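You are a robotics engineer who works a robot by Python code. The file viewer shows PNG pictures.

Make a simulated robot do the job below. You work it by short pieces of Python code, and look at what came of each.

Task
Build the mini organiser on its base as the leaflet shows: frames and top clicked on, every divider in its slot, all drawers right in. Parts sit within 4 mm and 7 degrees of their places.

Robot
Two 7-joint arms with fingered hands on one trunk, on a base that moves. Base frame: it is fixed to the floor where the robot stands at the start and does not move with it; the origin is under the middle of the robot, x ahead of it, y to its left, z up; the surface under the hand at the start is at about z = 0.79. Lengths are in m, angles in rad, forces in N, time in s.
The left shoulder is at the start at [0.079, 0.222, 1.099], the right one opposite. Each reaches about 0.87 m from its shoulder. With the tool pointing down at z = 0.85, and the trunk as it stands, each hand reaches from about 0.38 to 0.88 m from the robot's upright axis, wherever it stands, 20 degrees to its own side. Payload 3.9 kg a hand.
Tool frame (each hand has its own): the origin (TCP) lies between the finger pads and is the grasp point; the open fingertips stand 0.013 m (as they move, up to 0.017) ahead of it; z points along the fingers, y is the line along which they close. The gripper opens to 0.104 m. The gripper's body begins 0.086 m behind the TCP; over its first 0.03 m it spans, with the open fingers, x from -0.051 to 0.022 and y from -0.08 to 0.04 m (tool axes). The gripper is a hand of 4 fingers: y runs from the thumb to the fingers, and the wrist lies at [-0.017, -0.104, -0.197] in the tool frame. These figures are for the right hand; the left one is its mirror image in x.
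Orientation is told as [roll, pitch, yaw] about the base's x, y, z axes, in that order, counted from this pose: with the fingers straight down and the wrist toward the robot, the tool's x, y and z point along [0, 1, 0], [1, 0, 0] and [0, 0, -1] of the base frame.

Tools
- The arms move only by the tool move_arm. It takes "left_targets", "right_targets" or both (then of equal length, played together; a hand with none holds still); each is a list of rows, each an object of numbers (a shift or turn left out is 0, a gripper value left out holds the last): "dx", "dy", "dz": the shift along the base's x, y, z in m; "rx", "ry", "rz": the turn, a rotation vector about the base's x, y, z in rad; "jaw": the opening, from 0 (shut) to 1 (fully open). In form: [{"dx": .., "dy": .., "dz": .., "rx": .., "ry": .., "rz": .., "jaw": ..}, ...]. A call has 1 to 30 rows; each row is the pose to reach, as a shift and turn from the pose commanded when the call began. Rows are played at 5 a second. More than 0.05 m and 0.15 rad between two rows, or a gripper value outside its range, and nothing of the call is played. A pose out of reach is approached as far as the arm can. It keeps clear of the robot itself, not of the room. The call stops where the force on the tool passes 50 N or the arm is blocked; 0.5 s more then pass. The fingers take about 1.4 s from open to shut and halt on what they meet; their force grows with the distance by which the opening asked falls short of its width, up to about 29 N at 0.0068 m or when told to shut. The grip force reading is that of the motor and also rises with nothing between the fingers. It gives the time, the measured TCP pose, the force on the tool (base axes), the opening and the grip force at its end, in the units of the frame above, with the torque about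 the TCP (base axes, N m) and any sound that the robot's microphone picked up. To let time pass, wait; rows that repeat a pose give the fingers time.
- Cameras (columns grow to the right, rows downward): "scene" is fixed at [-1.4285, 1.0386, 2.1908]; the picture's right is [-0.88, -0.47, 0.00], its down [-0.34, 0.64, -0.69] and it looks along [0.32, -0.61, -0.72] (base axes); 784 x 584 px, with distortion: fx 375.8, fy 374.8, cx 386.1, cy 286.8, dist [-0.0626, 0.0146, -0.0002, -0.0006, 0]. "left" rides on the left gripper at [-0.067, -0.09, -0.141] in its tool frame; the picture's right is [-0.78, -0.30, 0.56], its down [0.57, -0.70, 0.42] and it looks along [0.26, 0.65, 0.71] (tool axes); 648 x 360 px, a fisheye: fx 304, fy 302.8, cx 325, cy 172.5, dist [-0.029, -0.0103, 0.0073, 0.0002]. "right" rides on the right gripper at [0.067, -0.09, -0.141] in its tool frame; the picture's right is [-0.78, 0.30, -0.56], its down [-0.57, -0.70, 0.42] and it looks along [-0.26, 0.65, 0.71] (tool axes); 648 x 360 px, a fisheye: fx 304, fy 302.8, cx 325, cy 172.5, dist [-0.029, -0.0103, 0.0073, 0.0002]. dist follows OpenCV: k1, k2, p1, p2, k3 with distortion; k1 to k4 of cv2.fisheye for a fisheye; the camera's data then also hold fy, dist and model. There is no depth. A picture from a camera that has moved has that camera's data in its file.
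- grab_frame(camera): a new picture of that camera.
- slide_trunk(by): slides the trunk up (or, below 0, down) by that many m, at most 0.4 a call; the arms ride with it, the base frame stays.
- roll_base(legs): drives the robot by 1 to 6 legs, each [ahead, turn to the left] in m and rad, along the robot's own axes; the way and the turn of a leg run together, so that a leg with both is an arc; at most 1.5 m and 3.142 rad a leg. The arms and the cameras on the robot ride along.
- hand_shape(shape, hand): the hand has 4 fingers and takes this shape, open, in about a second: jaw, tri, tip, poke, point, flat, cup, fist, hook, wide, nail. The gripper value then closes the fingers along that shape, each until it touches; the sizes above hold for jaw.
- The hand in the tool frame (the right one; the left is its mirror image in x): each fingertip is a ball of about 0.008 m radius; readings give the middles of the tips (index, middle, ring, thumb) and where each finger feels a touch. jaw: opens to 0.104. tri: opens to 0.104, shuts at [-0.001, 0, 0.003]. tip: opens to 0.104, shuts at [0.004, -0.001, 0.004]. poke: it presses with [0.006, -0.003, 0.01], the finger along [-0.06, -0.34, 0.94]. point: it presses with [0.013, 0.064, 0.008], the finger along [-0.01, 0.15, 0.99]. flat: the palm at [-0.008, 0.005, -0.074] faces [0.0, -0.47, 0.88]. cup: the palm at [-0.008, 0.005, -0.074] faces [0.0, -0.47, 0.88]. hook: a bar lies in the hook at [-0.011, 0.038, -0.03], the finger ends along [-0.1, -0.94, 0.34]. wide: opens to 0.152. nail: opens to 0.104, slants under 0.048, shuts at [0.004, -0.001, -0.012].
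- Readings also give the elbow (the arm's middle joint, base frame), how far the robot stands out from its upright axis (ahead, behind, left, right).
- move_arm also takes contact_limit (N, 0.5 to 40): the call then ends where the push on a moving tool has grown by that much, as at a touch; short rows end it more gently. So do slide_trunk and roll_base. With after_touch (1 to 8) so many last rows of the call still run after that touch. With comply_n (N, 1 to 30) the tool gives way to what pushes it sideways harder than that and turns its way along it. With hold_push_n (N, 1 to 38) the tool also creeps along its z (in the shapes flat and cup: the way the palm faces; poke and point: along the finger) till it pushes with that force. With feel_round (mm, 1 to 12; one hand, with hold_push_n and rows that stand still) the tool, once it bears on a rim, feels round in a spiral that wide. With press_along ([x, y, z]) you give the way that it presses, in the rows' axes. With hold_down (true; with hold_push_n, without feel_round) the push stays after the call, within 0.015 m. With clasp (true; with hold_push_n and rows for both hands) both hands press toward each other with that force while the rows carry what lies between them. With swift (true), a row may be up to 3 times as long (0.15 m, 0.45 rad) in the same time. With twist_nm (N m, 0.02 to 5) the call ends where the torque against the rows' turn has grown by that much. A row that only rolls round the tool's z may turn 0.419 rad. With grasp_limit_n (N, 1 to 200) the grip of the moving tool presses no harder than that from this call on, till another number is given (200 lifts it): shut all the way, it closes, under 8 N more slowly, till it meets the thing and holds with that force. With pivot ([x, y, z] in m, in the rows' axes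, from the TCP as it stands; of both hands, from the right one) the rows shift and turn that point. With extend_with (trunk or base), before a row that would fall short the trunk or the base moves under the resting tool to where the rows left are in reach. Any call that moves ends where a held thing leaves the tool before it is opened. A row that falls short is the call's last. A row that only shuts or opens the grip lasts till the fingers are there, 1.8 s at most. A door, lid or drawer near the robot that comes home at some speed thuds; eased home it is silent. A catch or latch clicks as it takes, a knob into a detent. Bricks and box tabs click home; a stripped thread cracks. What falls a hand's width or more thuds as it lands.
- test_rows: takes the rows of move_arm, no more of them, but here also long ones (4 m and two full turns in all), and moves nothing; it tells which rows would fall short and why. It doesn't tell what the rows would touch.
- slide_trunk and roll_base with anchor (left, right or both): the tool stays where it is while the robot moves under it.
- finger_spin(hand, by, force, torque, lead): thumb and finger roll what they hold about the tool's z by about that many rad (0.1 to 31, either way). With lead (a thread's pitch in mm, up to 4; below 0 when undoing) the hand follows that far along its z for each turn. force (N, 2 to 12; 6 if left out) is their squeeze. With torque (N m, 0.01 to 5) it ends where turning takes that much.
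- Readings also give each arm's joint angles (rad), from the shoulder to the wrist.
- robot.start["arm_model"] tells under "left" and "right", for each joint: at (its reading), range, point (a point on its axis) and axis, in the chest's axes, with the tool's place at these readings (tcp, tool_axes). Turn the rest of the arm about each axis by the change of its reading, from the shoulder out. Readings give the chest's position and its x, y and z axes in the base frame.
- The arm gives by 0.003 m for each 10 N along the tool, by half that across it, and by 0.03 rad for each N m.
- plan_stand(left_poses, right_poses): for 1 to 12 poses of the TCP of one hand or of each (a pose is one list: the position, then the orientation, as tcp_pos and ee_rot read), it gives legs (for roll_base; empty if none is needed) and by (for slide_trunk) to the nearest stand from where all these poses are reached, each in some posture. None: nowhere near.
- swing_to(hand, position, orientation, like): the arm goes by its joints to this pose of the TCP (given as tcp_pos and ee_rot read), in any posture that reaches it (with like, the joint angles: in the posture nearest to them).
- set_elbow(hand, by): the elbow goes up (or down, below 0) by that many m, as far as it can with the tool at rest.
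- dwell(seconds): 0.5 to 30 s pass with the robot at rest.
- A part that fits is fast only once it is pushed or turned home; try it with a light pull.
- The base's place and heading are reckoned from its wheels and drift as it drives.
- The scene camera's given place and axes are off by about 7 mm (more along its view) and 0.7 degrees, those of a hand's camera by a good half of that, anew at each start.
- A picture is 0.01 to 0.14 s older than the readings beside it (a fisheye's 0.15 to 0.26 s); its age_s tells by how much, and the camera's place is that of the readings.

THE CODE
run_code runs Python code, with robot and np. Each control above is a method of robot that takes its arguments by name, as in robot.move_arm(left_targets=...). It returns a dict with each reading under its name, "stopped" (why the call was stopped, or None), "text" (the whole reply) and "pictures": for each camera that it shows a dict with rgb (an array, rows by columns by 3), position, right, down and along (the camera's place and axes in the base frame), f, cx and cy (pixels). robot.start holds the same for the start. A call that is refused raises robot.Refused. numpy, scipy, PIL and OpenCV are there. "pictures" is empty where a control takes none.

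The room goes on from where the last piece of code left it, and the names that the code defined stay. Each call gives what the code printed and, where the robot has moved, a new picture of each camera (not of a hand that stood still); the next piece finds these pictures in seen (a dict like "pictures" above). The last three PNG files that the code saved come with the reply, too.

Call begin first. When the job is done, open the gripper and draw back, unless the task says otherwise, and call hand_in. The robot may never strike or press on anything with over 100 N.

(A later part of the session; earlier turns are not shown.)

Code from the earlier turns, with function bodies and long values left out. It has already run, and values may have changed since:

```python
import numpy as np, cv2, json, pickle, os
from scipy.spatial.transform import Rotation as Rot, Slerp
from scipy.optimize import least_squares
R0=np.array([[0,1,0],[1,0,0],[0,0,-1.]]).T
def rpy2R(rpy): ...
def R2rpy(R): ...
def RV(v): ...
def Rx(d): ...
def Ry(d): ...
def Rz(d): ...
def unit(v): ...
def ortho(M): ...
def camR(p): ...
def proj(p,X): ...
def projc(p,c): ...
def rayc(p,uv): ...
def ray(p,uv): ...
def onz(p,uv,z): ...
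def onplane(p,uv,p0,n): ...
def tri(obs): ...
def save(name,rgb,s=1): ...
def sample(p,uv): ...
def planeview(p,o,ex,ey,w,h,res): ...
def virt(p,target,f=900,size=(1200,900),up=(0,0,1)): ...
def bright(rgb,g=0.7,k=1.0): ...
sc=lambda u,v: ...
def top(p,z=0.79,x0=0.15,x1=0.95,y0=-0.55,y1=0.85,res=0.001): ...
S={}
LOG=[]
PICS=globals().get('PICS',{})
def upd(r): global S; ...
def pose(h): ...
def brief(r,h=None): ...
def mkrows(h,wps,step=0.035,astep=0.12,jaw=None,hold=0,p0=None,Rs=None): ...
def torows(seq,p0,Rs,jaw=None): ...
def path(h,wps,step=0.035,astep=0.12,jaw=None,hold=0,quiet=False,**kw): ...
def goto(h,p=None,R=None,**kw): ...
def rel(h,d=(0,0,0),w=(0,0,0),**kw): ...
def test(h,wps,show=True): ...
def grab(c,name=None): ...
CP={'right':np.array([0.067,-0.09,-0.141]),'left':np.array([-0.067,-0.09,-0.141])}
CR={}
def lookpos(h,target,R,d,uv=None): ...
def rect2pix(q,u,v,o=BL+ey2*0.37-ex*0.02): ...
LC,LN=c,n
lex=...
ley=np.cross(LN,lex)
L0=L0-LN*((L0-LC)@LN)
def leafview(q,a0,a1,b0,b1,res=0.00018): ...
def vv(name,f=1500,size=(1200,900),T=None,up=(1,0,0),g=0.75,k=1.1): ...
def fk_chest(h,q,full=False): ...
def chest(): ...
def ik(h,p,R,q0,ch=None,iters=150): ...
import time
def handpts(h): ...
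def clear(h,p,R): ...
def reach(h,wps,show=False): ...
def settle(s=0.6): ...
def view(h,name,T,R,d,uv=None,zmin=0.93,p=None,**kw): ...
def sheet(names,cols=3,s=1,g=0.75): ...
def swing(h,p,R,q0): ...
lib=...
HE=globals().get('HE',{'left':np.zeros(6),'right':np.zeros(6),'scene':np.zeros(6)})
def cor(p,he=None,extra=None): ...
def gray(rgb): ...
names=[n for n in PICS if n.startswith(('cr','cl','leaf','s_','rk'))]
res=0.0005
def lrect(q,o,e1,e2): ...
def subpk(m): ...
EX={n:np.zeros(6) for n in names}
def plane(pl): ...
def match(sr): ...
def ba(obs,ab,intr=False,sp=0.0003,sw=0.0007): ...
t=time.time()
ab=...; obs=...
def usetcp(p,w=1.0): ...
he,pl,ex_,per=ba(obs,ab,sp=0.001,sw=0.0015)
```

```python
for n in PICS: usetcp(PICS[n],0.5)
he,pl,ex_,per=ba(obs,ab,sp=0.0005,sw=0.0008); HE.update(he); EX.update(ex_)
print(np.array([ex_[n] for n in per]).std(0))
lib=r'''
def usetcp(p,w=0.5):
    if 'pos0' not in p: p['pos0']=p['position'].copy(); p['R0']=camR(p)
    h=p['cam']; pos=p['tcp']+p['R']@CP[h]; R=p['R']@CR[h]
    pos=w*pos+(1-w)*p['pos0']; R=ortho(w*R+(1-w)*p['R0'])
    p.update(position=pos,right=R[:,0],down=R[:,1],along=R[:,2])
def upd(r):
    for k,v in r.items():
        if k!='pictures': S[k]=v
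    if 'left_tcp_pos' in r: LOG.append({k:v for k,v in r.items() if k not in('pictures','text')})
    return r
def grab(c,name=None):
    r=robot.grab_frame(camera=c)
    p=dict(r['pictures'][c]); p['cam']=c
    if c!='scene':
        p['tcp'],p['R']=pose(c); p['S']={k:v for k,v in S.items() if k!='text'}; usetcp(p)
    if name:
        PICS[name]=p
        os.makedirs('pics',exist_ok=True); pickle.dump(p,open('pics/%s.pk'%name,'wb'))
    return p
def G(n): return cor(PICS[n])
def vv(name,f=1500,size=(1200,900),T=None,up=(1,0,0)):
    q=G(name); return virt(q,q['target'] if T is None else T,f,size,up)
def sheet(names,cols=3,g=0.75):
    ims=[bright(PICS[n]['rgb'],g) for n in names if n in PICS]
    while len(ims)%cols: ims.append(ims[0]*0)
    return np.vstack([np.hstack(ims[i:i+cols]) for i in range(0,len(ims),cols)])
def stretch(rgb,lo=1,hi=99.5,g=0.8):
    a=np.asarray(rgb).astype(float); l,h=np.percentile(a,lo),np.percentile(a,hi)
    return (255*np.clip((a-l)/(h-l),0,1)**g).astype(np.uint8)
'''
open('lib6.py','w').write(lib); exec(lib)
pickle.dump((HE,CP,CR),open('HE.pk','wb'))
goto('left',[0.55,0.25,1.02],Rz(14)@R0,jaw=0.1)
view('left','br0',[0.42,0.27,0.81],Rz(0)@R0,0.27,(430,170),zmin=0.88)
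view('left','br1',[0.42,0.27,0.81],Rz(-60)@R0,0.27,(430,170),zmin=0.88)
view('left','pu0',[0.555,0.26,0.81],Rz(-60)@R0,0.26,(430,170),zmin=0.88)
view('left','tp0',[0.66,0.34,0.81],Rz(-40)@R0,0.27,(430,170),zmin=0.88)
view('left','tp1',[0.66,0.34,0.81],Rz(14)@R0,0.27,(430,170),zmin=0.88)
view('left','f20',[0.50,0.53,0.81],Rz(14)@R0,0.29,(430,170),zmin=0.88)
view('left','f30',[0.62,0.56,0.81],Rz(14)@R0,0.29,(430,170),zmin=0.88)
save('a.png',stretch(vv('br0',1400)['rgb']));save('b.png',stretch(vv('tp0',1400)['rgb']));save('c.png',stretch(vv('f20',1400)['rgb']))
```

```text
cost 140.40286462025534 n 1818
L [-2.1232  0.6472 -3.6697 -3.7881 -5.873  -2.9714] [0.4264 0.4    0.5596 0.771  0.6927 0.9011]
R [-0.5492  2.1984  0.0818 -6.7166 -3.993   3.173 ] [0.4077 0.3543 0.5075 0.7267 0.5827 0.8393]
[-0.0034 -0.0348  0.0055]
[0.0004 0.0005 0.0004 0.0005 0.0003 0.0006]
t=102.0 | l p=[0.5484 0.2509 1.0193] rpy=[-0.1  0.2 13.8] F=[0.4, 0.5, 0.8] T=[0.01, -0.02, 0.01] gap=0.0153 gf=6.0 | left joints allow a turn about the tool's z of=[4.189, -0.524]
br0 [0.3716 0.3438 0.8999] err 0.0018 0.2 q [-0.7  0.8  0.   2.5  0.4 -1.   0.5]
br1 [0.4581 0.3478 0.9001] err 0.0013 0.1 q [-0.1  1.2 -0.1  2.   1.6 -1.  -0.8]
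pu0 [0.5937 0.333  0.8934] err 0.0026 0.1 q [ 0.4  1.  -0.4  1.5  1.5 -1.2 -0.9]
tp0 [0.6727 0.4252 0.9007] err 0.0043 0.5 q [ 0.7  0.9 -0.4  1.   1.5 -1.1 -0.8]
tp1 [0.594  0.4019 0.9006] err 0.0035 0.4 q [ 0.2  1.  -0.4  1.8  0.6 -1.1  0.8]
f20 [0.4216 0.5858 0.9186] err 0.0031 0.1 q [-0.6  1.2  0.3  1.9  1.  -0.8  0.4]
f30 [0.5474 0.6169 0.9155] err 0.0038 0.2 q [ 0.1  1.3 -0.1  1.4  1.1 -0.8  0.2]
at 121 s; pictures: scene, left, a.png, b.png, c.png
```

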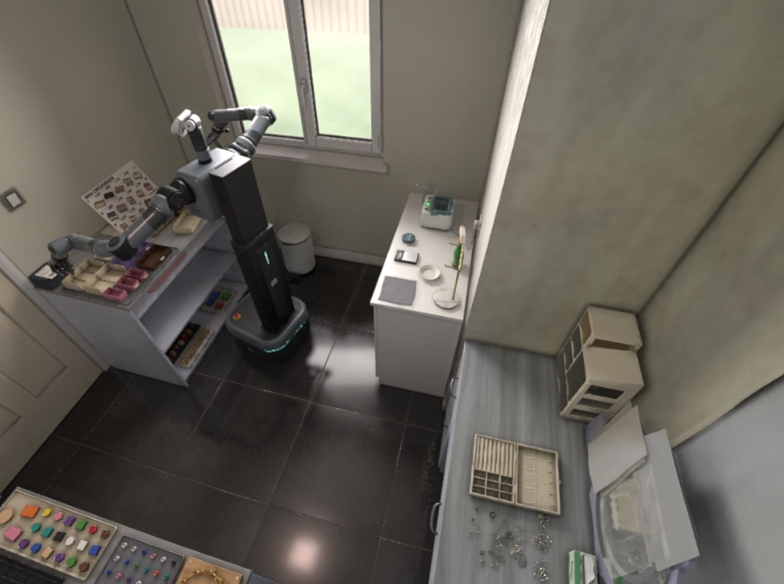

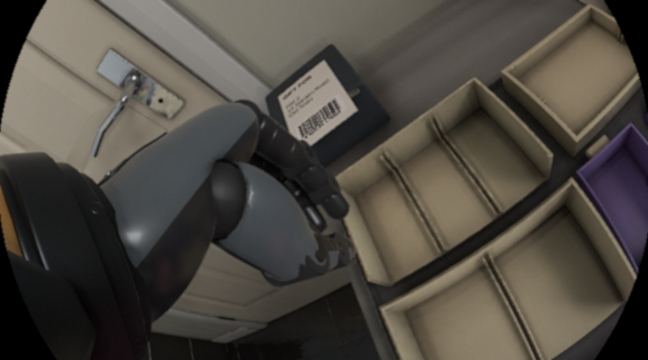

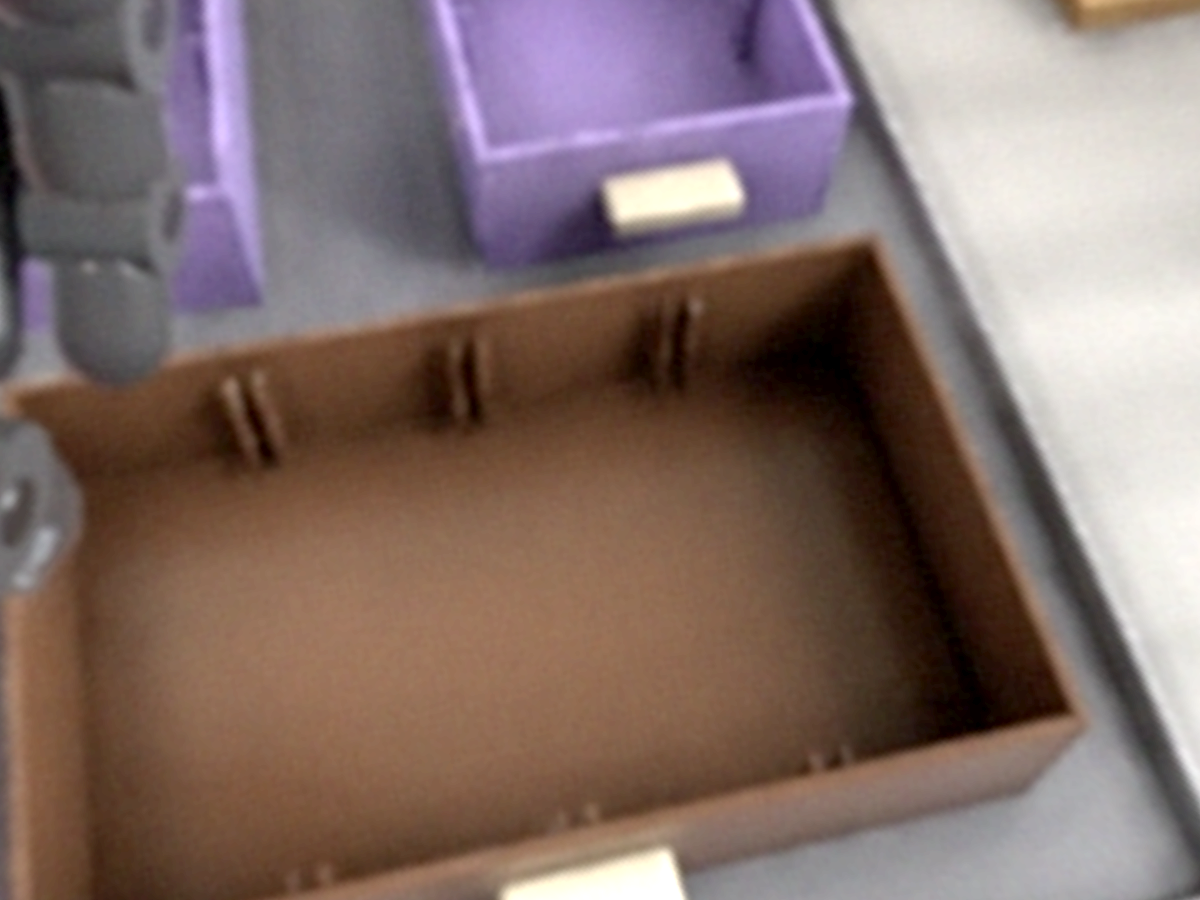

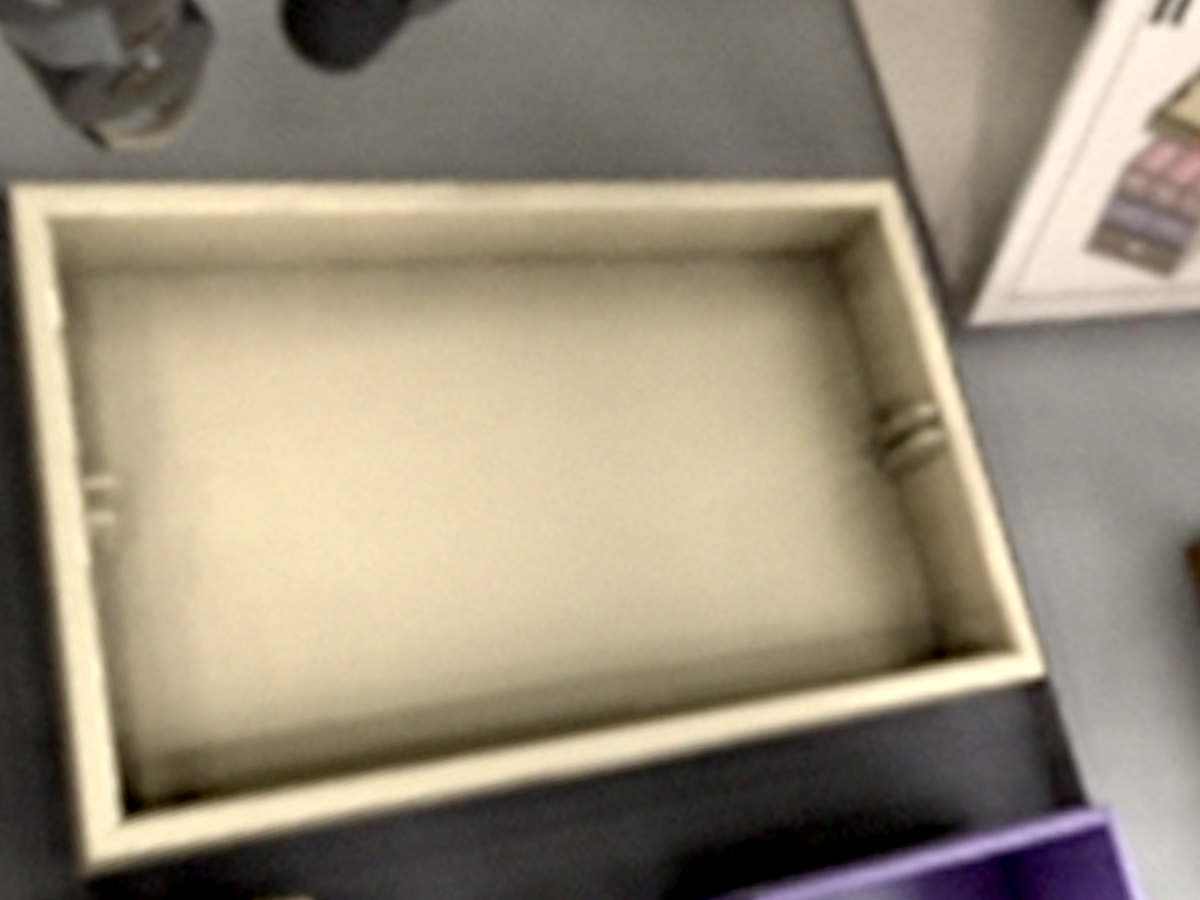

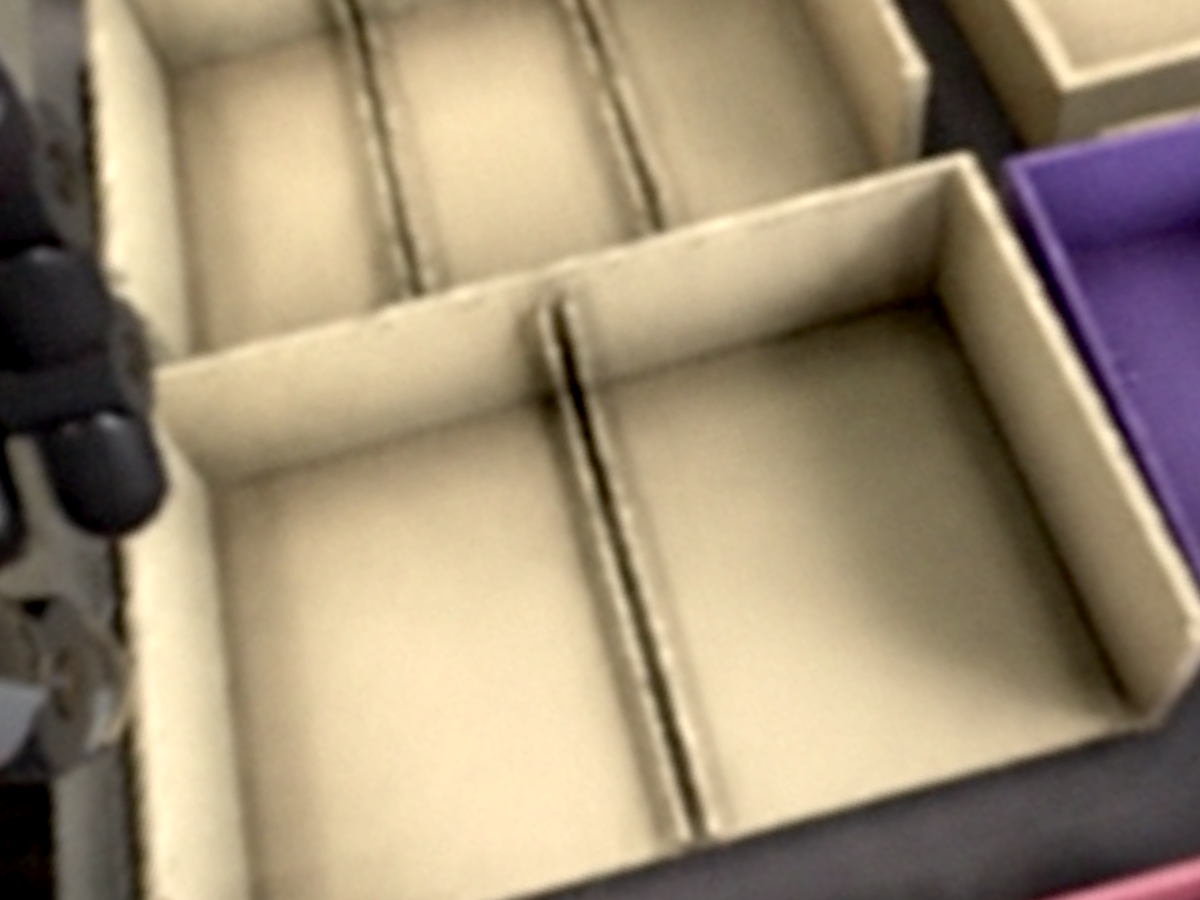

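```python
lib=r'''
from scipy.spatial import cKDTree
from scipy.special import ndtr
from scipy.ndimage import map_coordinates, gaussian_filter1d
SIG=globals().get('SIG',{'left':1.1,'right':0.85})
def mount(h): return CP[h]+CR[h]@HE[h][:3], CR[h]@RV(HE[h][3:6])
def box_edges(B):
    lo,hi=B[:,:3],B[:,3:6]; E=[]
    for ax in range(3):
        a,b=(ax+1)%3,(ax+2)%3
        for i in(0,1):
            for j in(0,1):
                p=np.empty((len(B),2,3)); p[:,0,ax]=lo[:,ax]; p[:,1,ax]=hi[:,ax]
                p[:,:,a]=(hi if i else lo)[:,a][:,None]; p[:,:,b]=(hi if j else lo)[:,b][:,None]; E.append(p)
    return np.concatenate(E)
def bx(x0,x1,y0,y1,z0,z1,tag=0): return [min(x0,x1),min(y0,y1),min(z0,z1),max(x0,x1),max(y0,y1),max(z0,z1),tag]
class Part:
    def __init__(s,kind,t,R,hand=None): s.kind=kind; s.t=np.array(t,float); s.R=np.array(R,float); s.hand=hand
    def boxes(s,dim=None):
        B=np.array(MODELS[s.kind](DIM if dim is None else dim),float); B[:,:6]*=1e-3; return B
    def world(s,hands=None):
        if s.hand is None: return s.t,s.R
        p,R=hands[s.hand] if hands else pose(s.hand); return p+R@s.t,R@s.R
    def pt(s,x,hands=None):
        t,R=s.world(hands); return t+np.asarray(x,float)*1e-3@R.T
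    def copy(s): return Part(s.kind,s.t.copy(),s.R.copy(),s.hand)
    def __repr__(s):
        t,R=s.world(); return '%s%s t=%s rpy=%s'%(s.kind,'@'+s.hand if s.hand else '',np.round(t*1000,1),np.round(Rot.from_matrix(R).as_euler('xyz',degrees=True),2))
def hands_of(p):
    h=p['cam']; R=camR(p)@CR[h].T; H={h:(p['position']-R@CP[h],R)}
    o='left' if h=='right' else 'right'
    if 'other' in p: H[o]=p['other']
    elif 'S' in p: H[o]=(np.array(p['S'][o+'_tcp_pos']),rpy2R(p['S'][o+'_ee_rot']))
    return H
def cam_of(p,H):
    h=p['cam']; mp,mR=mount(h); t,R=H[h]; Q=R@mR
    q=dict(p); q.update(position=t+R@mp,right=Q[:,0],down=Q[:,1],along=Q[:,2],cor=True); return q
def raycast(o,D,W):
    best=np.full(len(D),1e9); fid=np.zeros(len(D),np.int64)
    for k,(t,R,B) in enumerate(W):
        c=R@((B[:,:3].min(0)+B[:,3:6].max(0))/2)+t-o; rad=np.linalg.norm(B[:,:3].min(0)-B[:,3:6].max(0))/2
        idx=np.nonzero(c@c-(D@c)**2<rad*rad)[0]
        if not len(idx): continue
        oo=(o-t)@R; d=D[idx]@R; d=np.where(np.abs(d)<1e-12,1e-12,d)
        a=(B[None,:,:3]-oo)/d[:,None]; b=(B[None,:,3:6]-oo)/d[:,None]
        lo=np.minimum(a,b); tn=lo.max(2); tf=np.maximum(a,b).min(2)
        tn=np.where((tn<=tf)&(tn>0),tn,1e9); j=(tn-B[:,6]*1e-7).argmin(1); ar=np.arange(len(idx)); tt=tn[ar,j]
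        ax=lo[ar,j].argmax(1); off=oo[ax]+tt*d[ar,ax]
        f=(((k+1)*4+ax)*8+B[j,6].astype(int))*1000000+np.where(tt<1e8,np.round(off*2e4+0.123),0).astype(np.int64)
        m=tt<best[idx]; best[idx[m]]=tt[m]; fid[idx[m]]=f[m]
    return best,fid
def handmask(p,H=None):
    h=p['cam']; m=np.zeros((360,648),np.uint8); H=H or hands_of(p); q=cam_of(p,H)
    s=1 if h=='right' else -1
    if 'S' in p: tips=np.array(p['S'][h+'_fingertips'])
    else:
        g=0.014 if p.get('shut') else 0.06; tips=np.array([[0.01*s,g,0.003],[-0.011*s,g,0.004],[-0.033*s,g,0],[0,-g,0.001]])
    mir=(lambda P:np.array(P,float)) if h=='right' else (lambda P:np.array([[653-u,v+6] for u,v in P],float))
    ang=np.linspace(0,2*np.pi,12); circ=np.stack([np.cos(ang),np.sin(ang)],1)
    def ball(X,r,hh=h):
        W=H[hh][0]+H[hh][1]@np.array(X); d=np.linalg.norm(W-q['position'])
        if (W-q['position'])@q['along']<0.3*d: return np.zeros((0,2))
        return proj(q,W)+circ*(r/d*310+3)
    def hull(P):
        if len(P)>2: cv2.fillConvexPoly(m,cv2.convexHull(np.round(P).astype(np.int32)),1)
    hull(mir([(412,88),(440,90),(648,140),(648,360),(520,360),(440,240),(400,120)]))
    hull(np.vstack([mir([(410,90),(440,170)])]+[ball(t,0.009) for t in tips[:3]]+[ball(tips[0]+[0.002*s,0.012,-0.03],0.011)]))
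    hull(np.vstack([mir([(420,150),(470,240),(400,295),(375,190)]),ball(tips[3],0.011),ball(tips[3]+[0,-0.008,-0.028],0.017)]))
    o='left' if h=='right' else 'right'
    if 'S' in p:
        tp=np.array(p['S'][o+'_fingertips']); so=-s
        for t in tp[:3]: hull(np.vstack([ball(t,0.009,o),ball(t+[0,0.012,-0.03],0.012,o)]));hull(np.vstack([ball(t+[0,0.012,-0.03],0.012,o),ball([t[0],0.03,-0.07],0.016,o)]))
        hull(np.vstack([ball(tp[3],0.011,o),ball(tp[3]+[0,-0.01,-0.03],0.017,o),ball([0,-0.04,-0.09],0.03,o)]))
        hull(np.vstack([ball([-0.012*so,0.0,-0.08],0.045,o),ball([-0.017*so,-0.104,-0.197],0.06,o)]))
    u,v=np.meshgrid(np.arange(648),np.arange(360))
    m[(np.hypot(u-325,v-176)>312)|(u<3)|(u>644)|(v<3)|(v>356)]=1
    for P in p.get('mask',[]): cv2.fillPoly(m,[np.array(P,np.int32)],1)
    return m>0
def visible(q,W,sp=3.0,mask=None,only=None):
    EE=[];PK=[];EI=[]
    for k,(t,R,B) in enumerate(W):
        if only is not None and k not in only: continue
        E=box_edges(B)@R.T+t; EE.append(E); PK+=[k]*len(E); EI+=list(range(len(E)))
    E=np.concatenate(EE); PK=np.array(PK); EI=np.array(EI)
    uv=proj(q,E); L=np.minimum(np.linalg.norm(uv[:,1]-uv[:,0],axis=1),700); n=np.maximum(1,np.round(L/sp).astype(int))
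    e=np.repeat(np.arange(len(E)),n); s=np.concatenate([(np.arange(k)+0.5)/k for k in n])
    X=E[e,0]+(E[e,1]-E[e,0])*s[:,None]; uv=proj(q,X)
    ok=(uv[:,0]>2)&(uv[:,0]<645)&(uv[:,1]>2)&(uv[:,1]<357)
    e,s,X,uv=e[ok],s[ok],X[ok],uv[ok]
    if mask is not None:
        ok=~mask[np.round(uv[:,1]).astype(int),np.round(uv[:,0]).astype(int)]; e,s,X,uv=e[ok],s[ok],X[ok],uv[ok]
    if not len(e): return None
    tg=proj(q,X+(E[e,1]-E[e,0])*1e-3)-uv; tg/=np.linalg.norm(tg,axis=1,keepdims=True)+1e-15; nr=np.stack([-tg[:,1],tg[:,0]],1)
    o=q['position']; dist=np.linalg.norm(X-o,axis=1); N=len(e)
    d,f=raycast(o,np.vstack([(X-o)/dist[:,None],ray(q,uv+nr*0.03),ray(q,uv-nr*0.03)]),W)
    ok=(d[:N]>dist-2e-4)&(f[N:2*N]!=f[2*N:])&(np.minimum(np.abs(d[N:2*N]-dist),np.abs(d[2*N:]-dist))<0.002)
    return dict(e=e[ok],pk=PK[e[ok]],ei=EI[e[ok]],s=s[ok],X=X[ok],uv=uv[ok],tg=tg[ok],n=nr[ok])
KM=4
def profiles(V,fitk,mask,sig,sp=3.0):
    uv,n,tg=V['uv'],V['n'],V['tg']; tree=cKDTree(uv); link=3.5*sig+1
    nb=tree.query_ball_point(uv,3*link); I=[];J=[];Pp=[]
    for i in range(len(uv)):
        if V['pk'][i] not in fitk: continue
        j=np.array(nb[i]); d=uv[j]-uv[i]; al=d@tg[i]; k=np.abs(al)<=sp*0.62; j=j[k]; d=d[k]; al=al[k]
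        c=n[j]@n[i]; par=np.abs(c)>0.9
        p=np.where(par,(d*n[j]).sum(1)/np.where(par,c,1),d@n[i])
        js=[i];ps=[0.0];es={V['e'][i]}
        for a in np.argsort(np.abs(al)):
            if not par[a] or V['e'][j[a]] in es: continue
            es.add(V['e'][j[a]])
            if min(abs(p[a]-x) for x in ps)<0.02: continue
            js.append(j[a]);ps.append(p[a])
        o=np.argsort(ps); js=np.array(js)[o]; ps=np.array(ps)[o]; a=b=int(np.nonzero(js==i)[0][0]); i0=a
        while a>0 and ps[a]-ps[a-1]<link: a-=1
        while b<len(ps)-1 and ps[b+1]-ps[b]<link: b+=1
        js,ps=js[a:b+1],ps[a:b+1]
        if len(js)>KM or ps[-1]-ps[0]>13: continue
        if V['e'][i]!=min(V['e'][x] for x in js if V['pk'][x] in fitk): continue
        if np.any(~par&(p>ps[0]-link*0.7)&(p<ps[-1]+link*0.7)): continue
        ends=np.round(uv[i]+np.outer([ps[0]-3,ps[-1]+3],n[i])).astype(int)
        if mask[np.clip(ends[:,1],0,359),np.clip(ends[:,0],0,647)].any(): continue
        I.append(i);J.append(np.r_[js,[-1]*(KM-len(js))]);Pp.append(np.r_[ps,[0]*(KM-len(js))])
    return np.array(I,int),np.array(J,int).reshape(-1,KM),np.array(Pp).reshape(-1,KM)
def getprof(p,uv,n,tg,x):
    if '_lin' not in p: p['_lin']=np.asarray(p['rgb']).astype(np.float32)
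    out=0
    for a in(-1,0,1):
        P=uv[:,None]+x[...,None]*n[:,None]+a*tg[:,None]
        out=out+cv2.remap(p['_lin'],P[...,0].astype(np.float32),P[...,1].astype(np.float32),cv2.INTER_CUBIC,borderMode=cv2.BORDER_REPLICATE)
    return out/3
def design(x,P,act,sig):
    lo=np.where(act,P,1e3).min(1)[:,None]; hi=np.where(act,P,-1e3).max(1)[:,None]
    w=np.clip(1.5-(np.maximum(lo-x,x-hi)-2.2*sig)/0.7,0,1)
    A=np.concatenate([np.ones_like(x)[...,None],np.minimum(x-lo,0)[...,None],np.maximum(x-hi,0)[...,None],ndtr((x[...,None]-P[:,None])/sig)*act[:,None]],2)
    return A*w[...,None],w
REG=np.diag([1e-6,6,6]+[0.01]*KM)
def fit(pics,parts,dims=(),occ=None,coarse=5,iters=4,free=True,sp_=0.0005,sw_=0.0008,show=True,apply=True,prior=None,refs=()):
    """parts: {name:mode}; mode is a string of dofs from 'xyzabc' (world axes, hand axes for held parts); refs: fixed parts whose edges anchor the cameras"""
    global DIM
    pics=[PICS[p] if isinstance(p,str) else p for p in pics]
    names=list(parts)+[n for n in refs if n not in parts]; fitk=set(range(len(names)))
    names+=[n for n in (occ if occ is not None else WORLD) if n not in names]
    var=[('p',n,'xyzabc'.index(c)) for n in parts for c in parts[n]]+[('d',d,0) for d in dims]
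    H0={}; keys=[]
    for i,p in enumerate(pics):
        H=hands_of(p); sid=p.get('shot',id(p)); ks={}
        for h in H:
            if h==p['cam'] or any(WORLD[n].hand==h for n in names[:len(fitk)]):
                if h==p['cam'] or (sid,h) not in H0: H0[(sid,h)]=H[h]
                ks[h]=(sid,h)
        keys.append(ks)
    if free: var+=[('h',k,c) for k in H0 for c in range(6)]
    vi={v:i for i,v in enumerate(var)}
    sd=np.array([(0.01 if v[2]<3 else 0.1) if v[0]=='p' else 0.005 if v[0]=='d' else (sp_ if v[2]<3 else sw_) for v in var])
    for k,s_ in (prior or {}).items():
        for v in var:
            if v[1]==k: sd[vi[v]]=s_ if np.isscalar(s_) else s_[v[2]]
    P0={n:WORLD[n].copy() for n in names}; D0=dict(DIM); Hs=[hands_of(p) for p in pics]
    def get6(x,a,b): return np.array([x[vi[(a,b,c)]] if (a,b,c) in vi else 0 for c in range(6)])
    def hands(x,i):
        H=dict(Hs[i])
        for h,k in keys[i].items():
            e=get6(x,'h',k); H[h]=(H0[k][0]+e[:3],RV(e[3:])@H0[k][1])
        return H
    def partx(x,n):
        if n not in parts: return P0[n]
        e=get6(x,'p',n); return Part(P0[n].kind,P0[n].t+e[:3],RV(e[3:])@P0[n].R,P0[n].hand)
    def dimx(x):
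        D=dict(D0)
        for d in dims: D[d]=D0[d]+1000*x[vi[('d',d,0)]]
        return D
    def scene(x,i,ks=None):
        H=hands(x,i); D=dimx(x); W=[]
        for k,n in enumerate(names):
            if ks is not None and k not in ks: W.append(None); continue
            pt=partx(x,n)
            if pt.hand and pt.hand not in H: W.append((np.array([9.,9,9]),np.eye(3),pt.boxes(D))); continue
            W.append(pt.world(H)+(pt.boxes(D),))
        return cam_of(pics[i],H),W,H
    def uvs(x,i,V):
        ks=set(V['pk'].tolist()); q,W,_=scene(x,i,ks); X=np.empty((len(V['s']),3))
        for k in ks:
            m=V['pk']==k; t,R,B=W[k]; E=box_edges(B)[V['ei'][m]]; X[m]=(E[:,0]+(E[:,1]-E[:,0])*V['s'][m,None])@R.T+t
        return proj(q,X)
    def setup(x,i):
        p=pics[i]; q,W,H=scene(x,i); mask=handmask(p,H); sig=SIG[p['cam']]
        near=set(fitk)|{k for k in range(len(W)) if any(np.linalg.norm(W[k][0]-W[j][0])<0.16 for j in fitk)}
        V=visible(q,W,mask=mask,only=near)
        if V is None or len(V['s'])<3: return None
        I,J,P=profiles(V,fitk,mask,sig)
        if len(I)<3: return None
        act=J>=0; used,inv=np.unique(np.where(act,J,J[:,:1]),return_inverse=True); inv=inv.reshape(J.shape); U={k:v[used] for k,v in V.items()}
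        u0=uvs(x,i,U); Jac=np.zeros((len(used),len(var)))
        for a,v in enumerate(var):
            if v[0]=='h' and v[1] not in keys[i].values(): continue
            xx=x.copy(); xx[a]+=1e-5; Jac[:,a]=((uvs(xx,i,U)-u0)*U['n']).sum(1)/1e-5
        c=(U['n'][inv]*V['n'][I][:,None]).sum(2); JP=Jac[inv]/np.where(act,c,1)[...,None]*act[...,None]
        ctr=(np.where(act,P,1e3).min(1)+np.where(act,P,-1e3).max(1))/2
        return dict(p=p,uv=V['uv'][I],n=V['n'][I],tg=V['tg'][I],P=P,act=act,JP=JP,sig=sig,ctr=ctr,own=(J==I[:,None]).argmax(1),pk=V['pk'][I],X=V['X'][I])
    x=np.zeros(len(var)); xs=np.arange(-10,10.01,0.5)
    for cr in ([] if not coarse else [coarse] if np.isscalar(coarse) else coarse):
        Es=[];Js=[];ns=int(cr*2); sh=np.arange(-ns,ns+1)*0.5
        for i in range(len(pics)):
            d=setup(x,i)
            if d is None: continue
            Y=getprof(d['p'],d['uv'],d['n'],d['tg'],d['ctr'][:,None]+np.arange(-20-ns,21+ns)*0.5)
            A,w=design(d['ctr'][:,None]+xs,d['P'],d['act'],d['sig']); At=A.transpose(0,2,1)
            Hi=np.linalg.inv(At@A+REG); A0=np.stack([w,w*xs],2); H0i=np.linalg.inv(A0.transpose(0,2,1)@A0); E=[]
            for k in range(2*ns+1):
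                y=Y[:,k:k+41]*w[...,None]; b=At@y; b0=A0.transpose(0,2,1)@y; yy=(y*y).sum((1,2))
                r1=yy-(b*(Hi@b)).sum((1,2)); r0=yy-(b0*(H0i@b0)).sum((1,2))
                E.append(np.maximum(r0-r1,0)/(r1+0.1*r0+150))
            Es.append(np.array(E).T); Js.append(d['JP'][np.arange(len(w)),d['own']])
        E=np.vstack(Es)**2; Jm=np.vstack(Js); dx=np.zeros(len(var))
        for sa in np.geomspace(cr*0.6,0.7,30):
            w=E*np.exp(-0.5*((sh-(Jm@dx)[:,None])/sa)**2); sw=w.sum(1); m=(w@sh)/(sw+1e-9); wt=sw/(sw+2)/(1+(m-Jm@dx)**2/(2*sa*sa))/max(sa,1)**2
            dx=np.linalg.solve((Jm.T*wt)@Jm+np.diag(1/sd**2),(Jm.T*wt)@m-x/sd**2)
        x=x+dx
    info=[]
    for it in range(iters):
        ds=[setup(x,i) for i in range(len(pics))]
        for d in ds:
            if d: d['x']=d['ctr'][:,None]+xs; d['Y']=getprof(d['p'],d['uv'],d['n'],d['tg'],d['x'])
        dx=np.zeros(len(var))
        for inner in range(4):
            Hh=np.diag(1/sd**2); g=-(x+dx)/sd**2; tot=0;cnt=0
            for d in ds:
                if not d: continue
                P=d['P']+d['JP']@dx; sig=d['sig']; A,w=design(d['x'],P,d['act'],sig); At=A.transpose(0,2,1); Hi=np.linalg.inv(At@A+REG)
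                y=d['Y']*w[...,None]; c=Hi@(At@y); r=y-A@c
                Gd=-np.exp(-0.5*((d['x'][...,None]-P[:,None])/sig)**2)/(2.5066*sig)*d['act'][:,None]*w[...,None]
                Gp=Gd-A@(Hi@(At@Gd)); a=c[:,3:]
                Hp=(Gp.transpose(0,2,1)@Gp)*(a@a.transpose(0,2,1)); gp=((Gp.transpose(0,2,1)@r)*a).sum(2)
                rss=(r*r).sum((1,2)); h1=Hp.sum((1,2)); off=gp.sum(1)/(h1+1e-6)
                wt=1/(rss*0.5+60+0.03*np.trace(Hp,axis1=1,axis2=2))/(1+(off/0.5)**2)
                d['off']=off; d['w']=wt*h1; d['rss']=rss; d['h1']=h1
                JP=d['JP']; Hh=Hh+np.einsum('nkv,nku->vu',JP*wt[:,None,None],Hp@JP,optimize=True); g=g+np.einsum('nkv,nk->v',JP,gp*wt[:,None])
            dx=dx+np.linalg.solve(Hh,g)
        x=x+dx
    se=np.sqrt(np.diag(np.linalg.inv(Hh)))
    out=dict(H=[hands(x,i) for i in range(len(pics))],parts={n:partx(x,n) for n in parts},dim=dimx(x),ds=ds,pics=pics,x=x,var=var,se=se)
    if apply:
        for n in parts: WORLD[n]=out['parts'][n]
        DIM.update({d:float(out['dim'][d]) for d in dims})
    if show:
        for n in parts: print(n,out['parts'][n],'d',np.round(get6(x,'p',n)*1000,1),'se',np.round(get6(se,'p',n)*1000,1))
        if dims: print({d:'%.2f+-%.2f'%(out['dim'][d],se[vi[('d',d,0)]]*1000) for d in dims})
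        print('pics',[None if not d else (len(d['w']),round(float(np.sqrt((d['w']*d['off']**2).sum()/d['w'].sum())),2)) for d in ds], 'hand shift',[round(float(np.linalg.norm(get6(x,'h',k)[:3])*1000),1) for k in H0] if free else '')
    return out
def overlay(p,names=None,H=None,T=None,span=0.24,size=(1100,800),up=(1,0,0),draw=True,extra=None,pts=None,st=True):
    p=PICS[p] if isinstance(p,str) else p; H=H or hands_of(p); q=cam_of(p,H)
    alln=[n for n in WORLD if not(WORLD[n].hand and WORLD[n].hand not in H)]; names=names or alln
    W=[WORLD[n].world(H)+(WORLD[n].boxes(),) for n in alln]
    if T is None:
        t,R,B=W[alln.index(names[0])]; T=t+R@((B[:,:3].min(0)+B[:,3:6].max(0))/2)
    v=virt(q,T,size[0]*np.linalg.norm(np.array(T)-q['position'])/span,size,up); im=stretch(v['rgb'],0.5,99.8) if st else bright(v['rgb']); im=np.ascontiguousarray(im)
    if draw:
        V=visible(q,W,sp=3.0*min(1,span/0.2),mask=handmask(p,H),only={alln.index(n) for n in names})
        if V is not None:
            for u,k in zip(proj(v,V['X']),V['pk']):
                if np.abs(u).max()<1e4: cv2.circle(im,(int(u[0]*8),int(u[1]*8)),10,(0,255,255) if WORLD[alln[k]].hand else (255,0,0),-1,cv2.LINE_AA,3)
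    if pts is not None:
        for u in proj(v,np.array(pts)).reshape(-1,2): cv2.drawMarker(im,(int(round(u[0])),int(round(u[1]))),(0,255,0),cv2.MARKER_CROSS,12,1)
    global LASTV; LASTV=v
    return im
'''
open('lib7.py','w').write(lib); exec(lib)
mod=r'''
def m_shell(d,H,tf):
    D,W,t=d['D']/2,d['W']/2,d['t']
    return [bx(-D,D,-W,W,0,tf),bx(D-t,D,-W,W,0,H),bx(-D,D,W-t,W,0,H),bx(-D,D,-W+t,-W,0,H)]
MODELS={'base':lambda d:m_shell(d,d['H1'],d['tf'])}
'''
exec(mod)
DIM=dict(D=118,W=190,t=3,H1=45,tf=3); WORLD={}
a=vv('b0');b=vv('b1')
for nm,u,w in[('BL',(62,380),(68,388)),('FL',(243,863),(243,863)),('FR',(1101,418),(1092,418))]:
    print(nm,onz(a,u,0.835))
print(onz(a,(340,848),0.79),onz(a,(1080,470),0.79))
save('a.png',np.hstack([stretch(vv(n,900,(800,700))['rgb']) for n in('b3','b7')]))
```

```text
BL [0.4833 0.0744 0.835 ]
FL [0.3846 0.0269 0.835 ]
FR [ 0.463  -0.1352  0.835 ]
[0.3857 0.0261 0.79  ] [ 0.4628 -0.1347  0.79  ]
at 121 s; pictures: a.png
```

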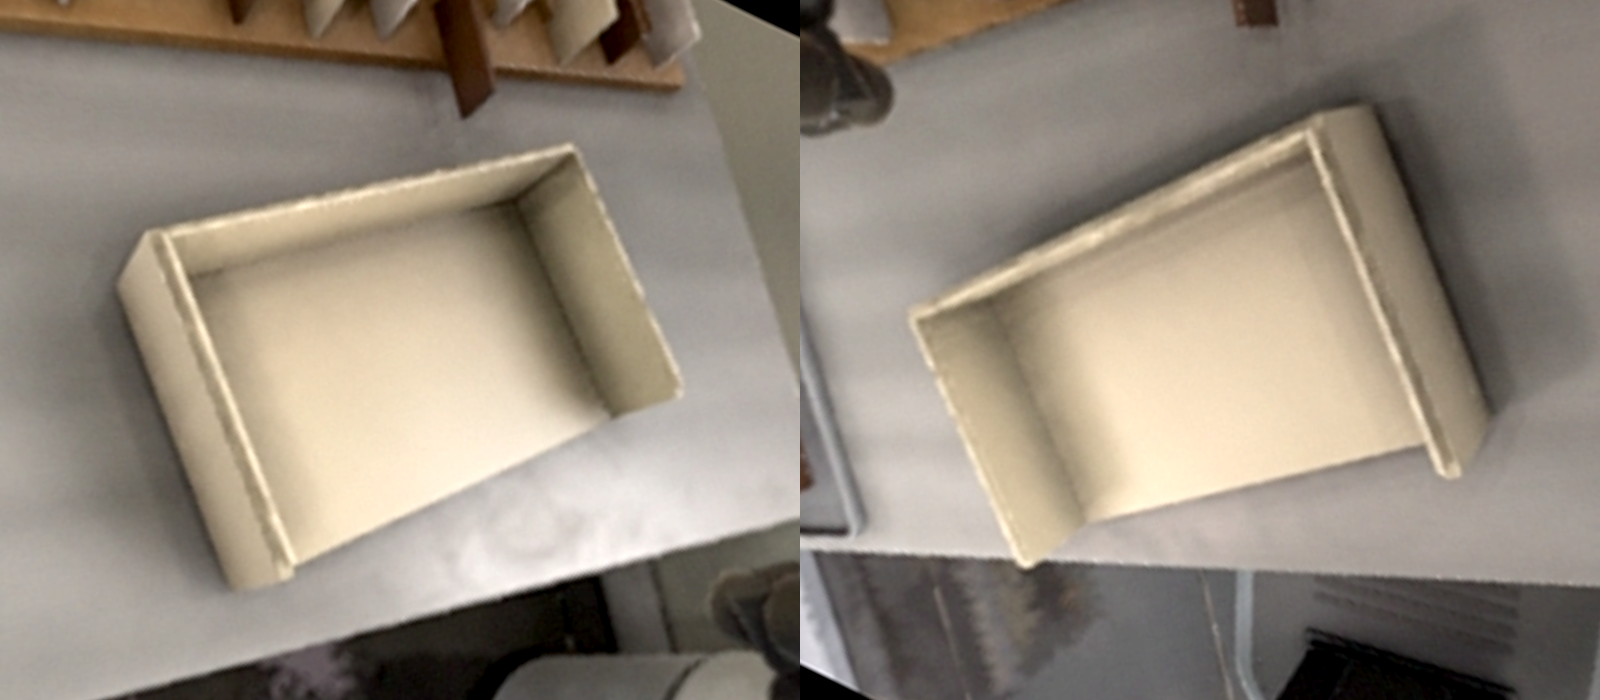

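```python
goto('left',[0.50,0.45,1.05],Rz(0)@R0)
goto('right',[0.48,-0.20,0.98],Rz(24)@R0,jaw=0.1)
view('right','bc0',[0.463,-0.135,0.825],Rz(24)@Ry(-15)@R0,0.22,(230,170),zmin=0.83)
view('right','bc1',[0.463,-0.135,0.825],Rz(70)@Ry(-15)@R0,0.22,(230,170),zmin=0.83)
view('right','bc2',[0.385,0.027,0.825],Rz(24)@R0,0.235,(230,170),zmin=0.86)
save('a.png',np.hstack([stretch(vv(n,2600,(750,750),up=(0,0,1))['rgb']) for n in('bc0','bc1')]))
save('b.png',np.hstack([stretch(vv('bc2',2600,(750,750),up=(0,0,1))['rgb']),stretch(vv('t1',3500,(750,750),T=onz(vv('t1',1100),(390,590),0.8),up=(0,0,1))['rgb'])]))
```

```text
t=122.8 | l p=[0.4989 0.4483 1.0516] rpy=[0.3 0.2 0.1] F=[0.6, -0.2, -0.5] T=[0.0, -0.02, 0.0] gap=0.0097 gf=0.0 | left joints allow a turn about the tool's z of=[3.316, -2.443]
t=124.5 | r p=[ 0.48   -0.2007  0.9779] rpy=[-0.1  0.1 23.5] F=[0.3, -0.4, -0.1] T=[-0.01, -0.01, 0.01] gap=0.0139 gf=0.1 | right joints allow a turn about the tool's z of=[1.92, -3.84]
bc0 [ 0.4548 -0.2087  0.8639] err 0.0014 0.4 q [-0.2  1.2 -0.6  2.2 -0.  -0.5  1. ]
bc1 [ 0.5101 -0.1947  0.8638] err 0.0021 0.3 q [ 1.2  1.3 -2.   1.8  0.3  0.4  0.8]
bc2 [ 0.3781 -0.0478  0.8839] err 0.0023 0.2 q [ 0.7  1.1 -1.5  2.4  0.1 -1.2  1.4]
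at 133 s; pictures: scene, right, left, a.png, b.png
```

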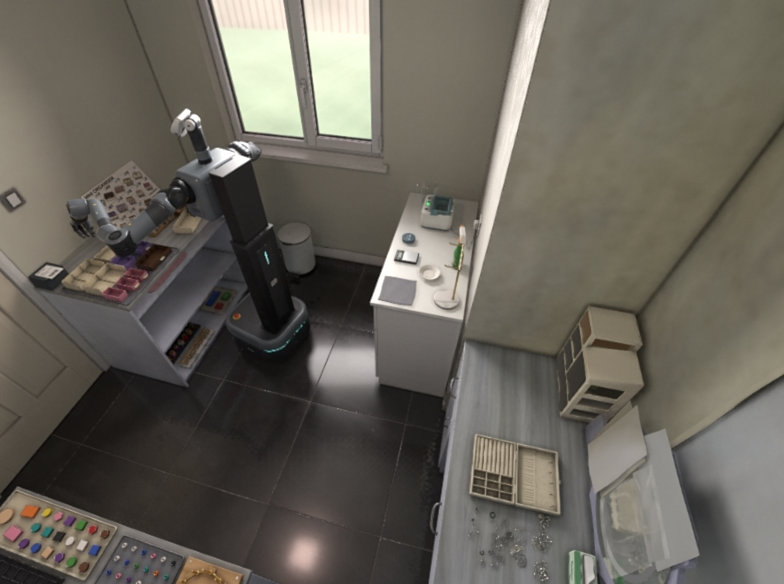

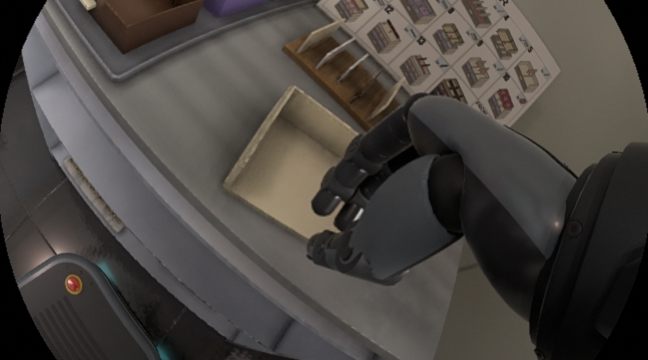

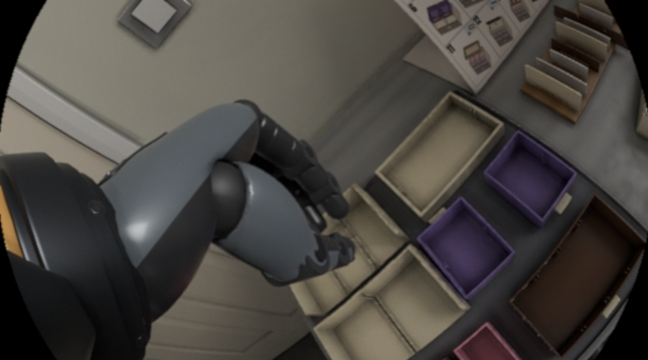

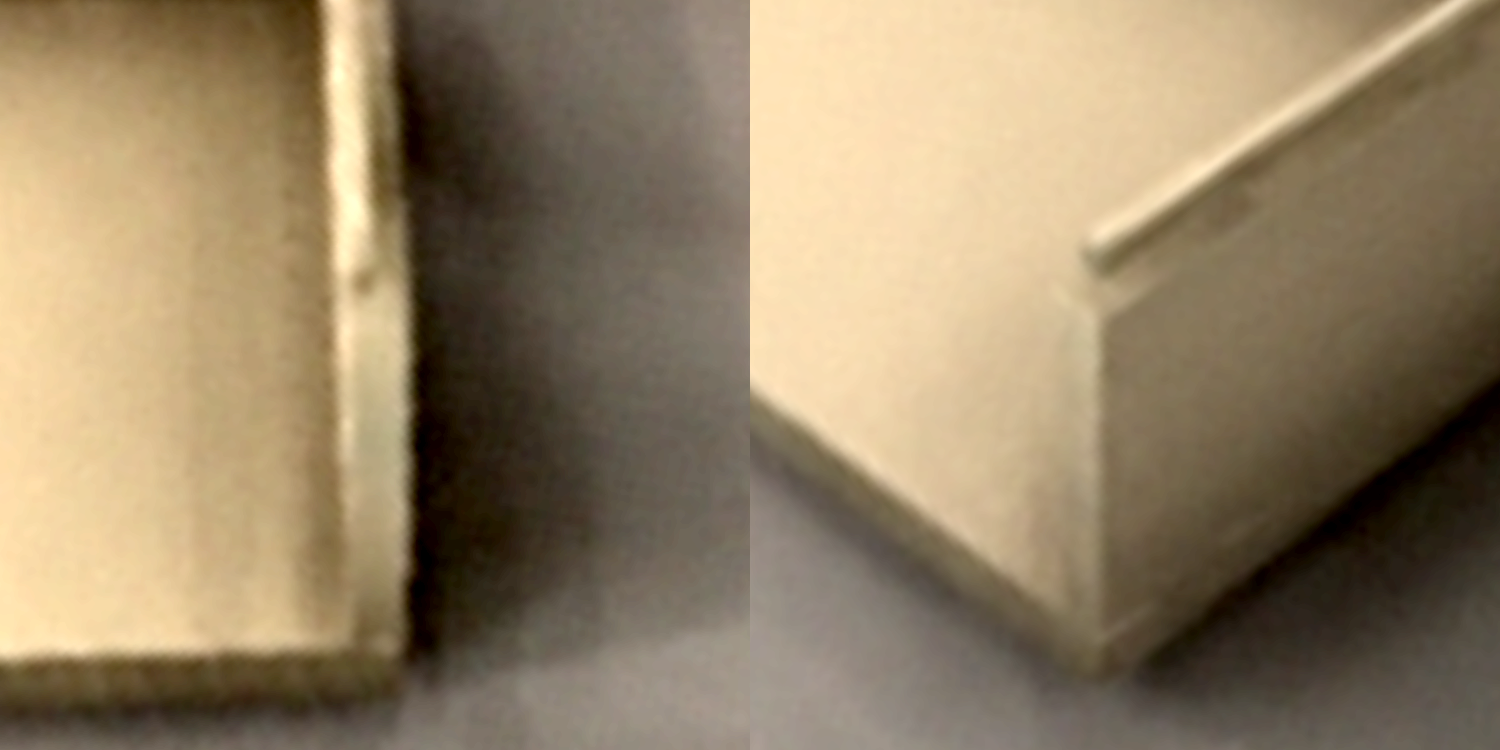

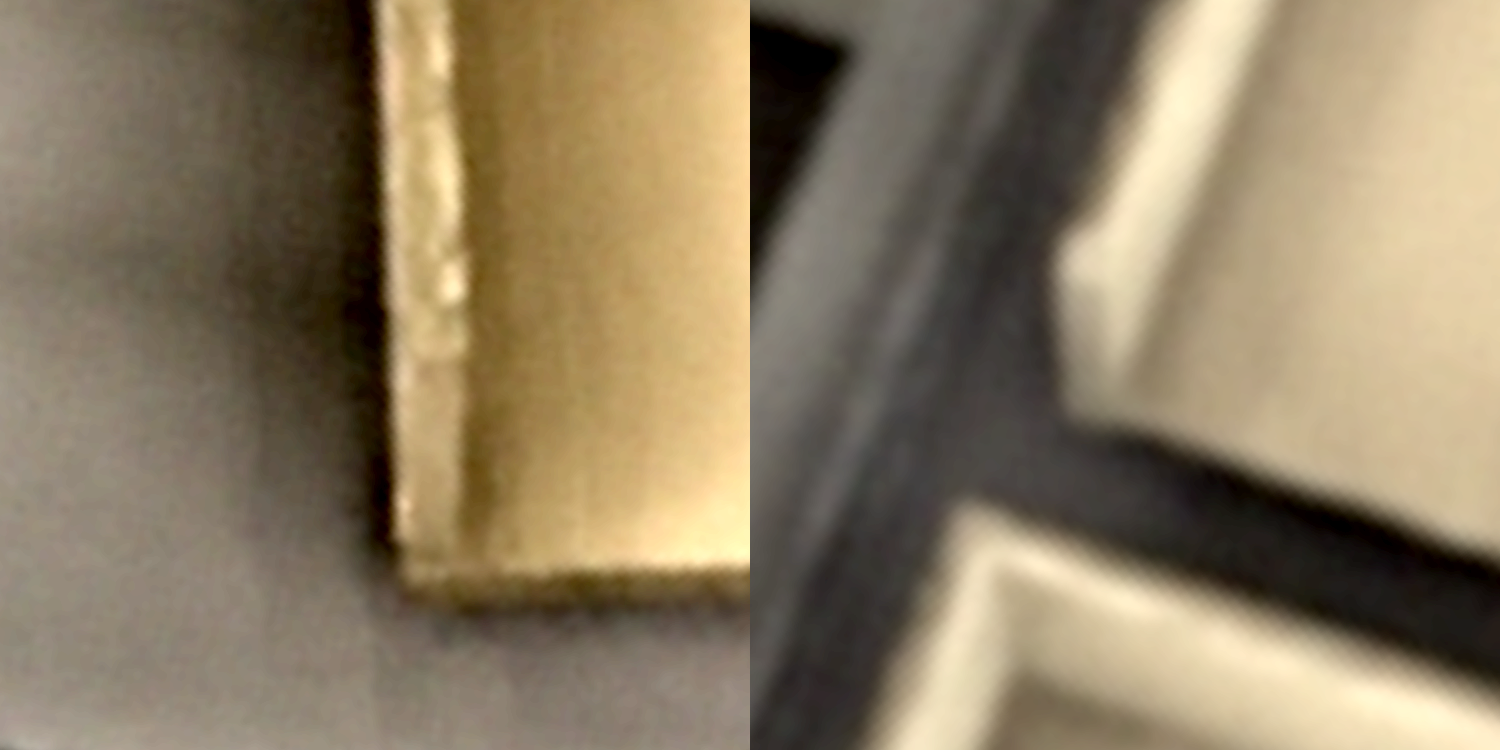

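```python
goto('right',[0.45,-0.25,1.0],Rz(24)@R0)
mod=r'''
def m_shell(d,H,tf,z0=0):
    D,W,t=d['D']/2,d['W']/2,d['t']; lt,lh,lf=d['lt'],d['lh'],d['lf']
    return [bx(-D,D,-W,W,z0,tf),bx(D-t,D,-W,W,z0,H),bx(-D,D,W-t,W,z0,H),bx(-D,D,-W+t,-W,z0,H),
      bx(D-t,D-t+lt,-W+t-lt,W-t+lt,H-1,H+lh),bx(-D+lf,D-t+lt,W-t,W-t+lt,H-1,H+lh),bx(-D+lf,D-t+lt,-W+t,-W+t-lt,H-1,H+lh)]
MODELS={'base':lambda d:m_shell(d,d['H1'],d['tf'])}
'''
exec(mod)
DIM=dict(D=112,W=182,t=5,H1=42,tf=5,lt=2,lh=4,lf=3)
for n in PICS:
    if n.startswith('leaf_'): PICS[n]['shut']=True
c=(np.array([0.4833,0.0744])+[0.463,-0.1352])/2
WORLD={'base':Part('base',[c[0],c[1],0.788],Rz(25.8))}
bp=['b0','b1','b2','b3','b4','b5','b6','b7','bc0','bc1','bc2']
t=time.time()
o=fit(bp,{'base':'xyzc'},dims=['D','W','H1'],coarse=[5,3])
o=fit(bp,{'base':'xyzabc'},dims=['D','W','H1','t','tf','lh','lt'],coarse=0,iters=6); print(time.time()-t)
save('a.png',overlay('b7',H=o['H'][7])); save('b.png',overlay('bc1',H=o['H'][9],span=0.15))
```

```text
t=135.1 | r p=[ 0.452  -0.2484  1.0007] rpy=[ 0.2  0.1 24.1] F=[0.1, -0.3, 0.6] T=[-0.01, 0.01, 0.05] gap=0.0106 gf=0.1 | right joints allow a turn about the tool's z of=[1.047, -3.84]
base base t=[469.8 -33.8 794.6] rpy=[ 0.    0.   25.53] d [-3.3 -3.4  6.6  0.   0.  -4.7] se [0.2 0.2 0.3 0.  0.  0.4]
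{'D': '109.37+-0.12', 'W': '180.13+-0.19', 'H1': '41.19+-0.12'}
pics [(176, 0.15), (177, 0.15), (179, 0.15), (280, 0.15), (186, 0.12), (181, 0.11), (280, 0.16), (284, 0.17), (249, 0.16), (271, 0.14), (104, 0.1)] hand shift [0.9, 1.1, 2.0, 2.3, 1.7, 1.1, 0.9, 0.8, 1.9, 1.4, 3.2]
base base t=[469.8 -34.4 793. ] rpy=[-0.01  0.01 25.54] d [ 0.  -0.6 -1.6 -0.3  0.1  0.1] se [0.2 0.2 0.4 0.5 0.8 0.4]
{'D': '109.46+-0.13', 'W': '179.81+-0.20', 'H1': '43.00+-0.23', 't': '4.96+-0.05', 'tf': '3.87+-0.18', 'lh': '4.26+-0.13', 'lt': '1.91+-0.05'}
pics [(179, 0.12), (179, 0.12), (180, 0.12), (279, 0.14), (187, 0.14), (182, 0.11), (282, 0.11), (284, 0.14), (200, 0.12), (282, 0.14), (124, 0.15)] hand shift [1.4, 0.9, 1.5, 2.0, 0.8, 0.7, 0.5, 1.1, 0.6, 0.5, 3.4]
12.91662335395813
at 135 s; pictures: scene, right, a.png, b.png
```

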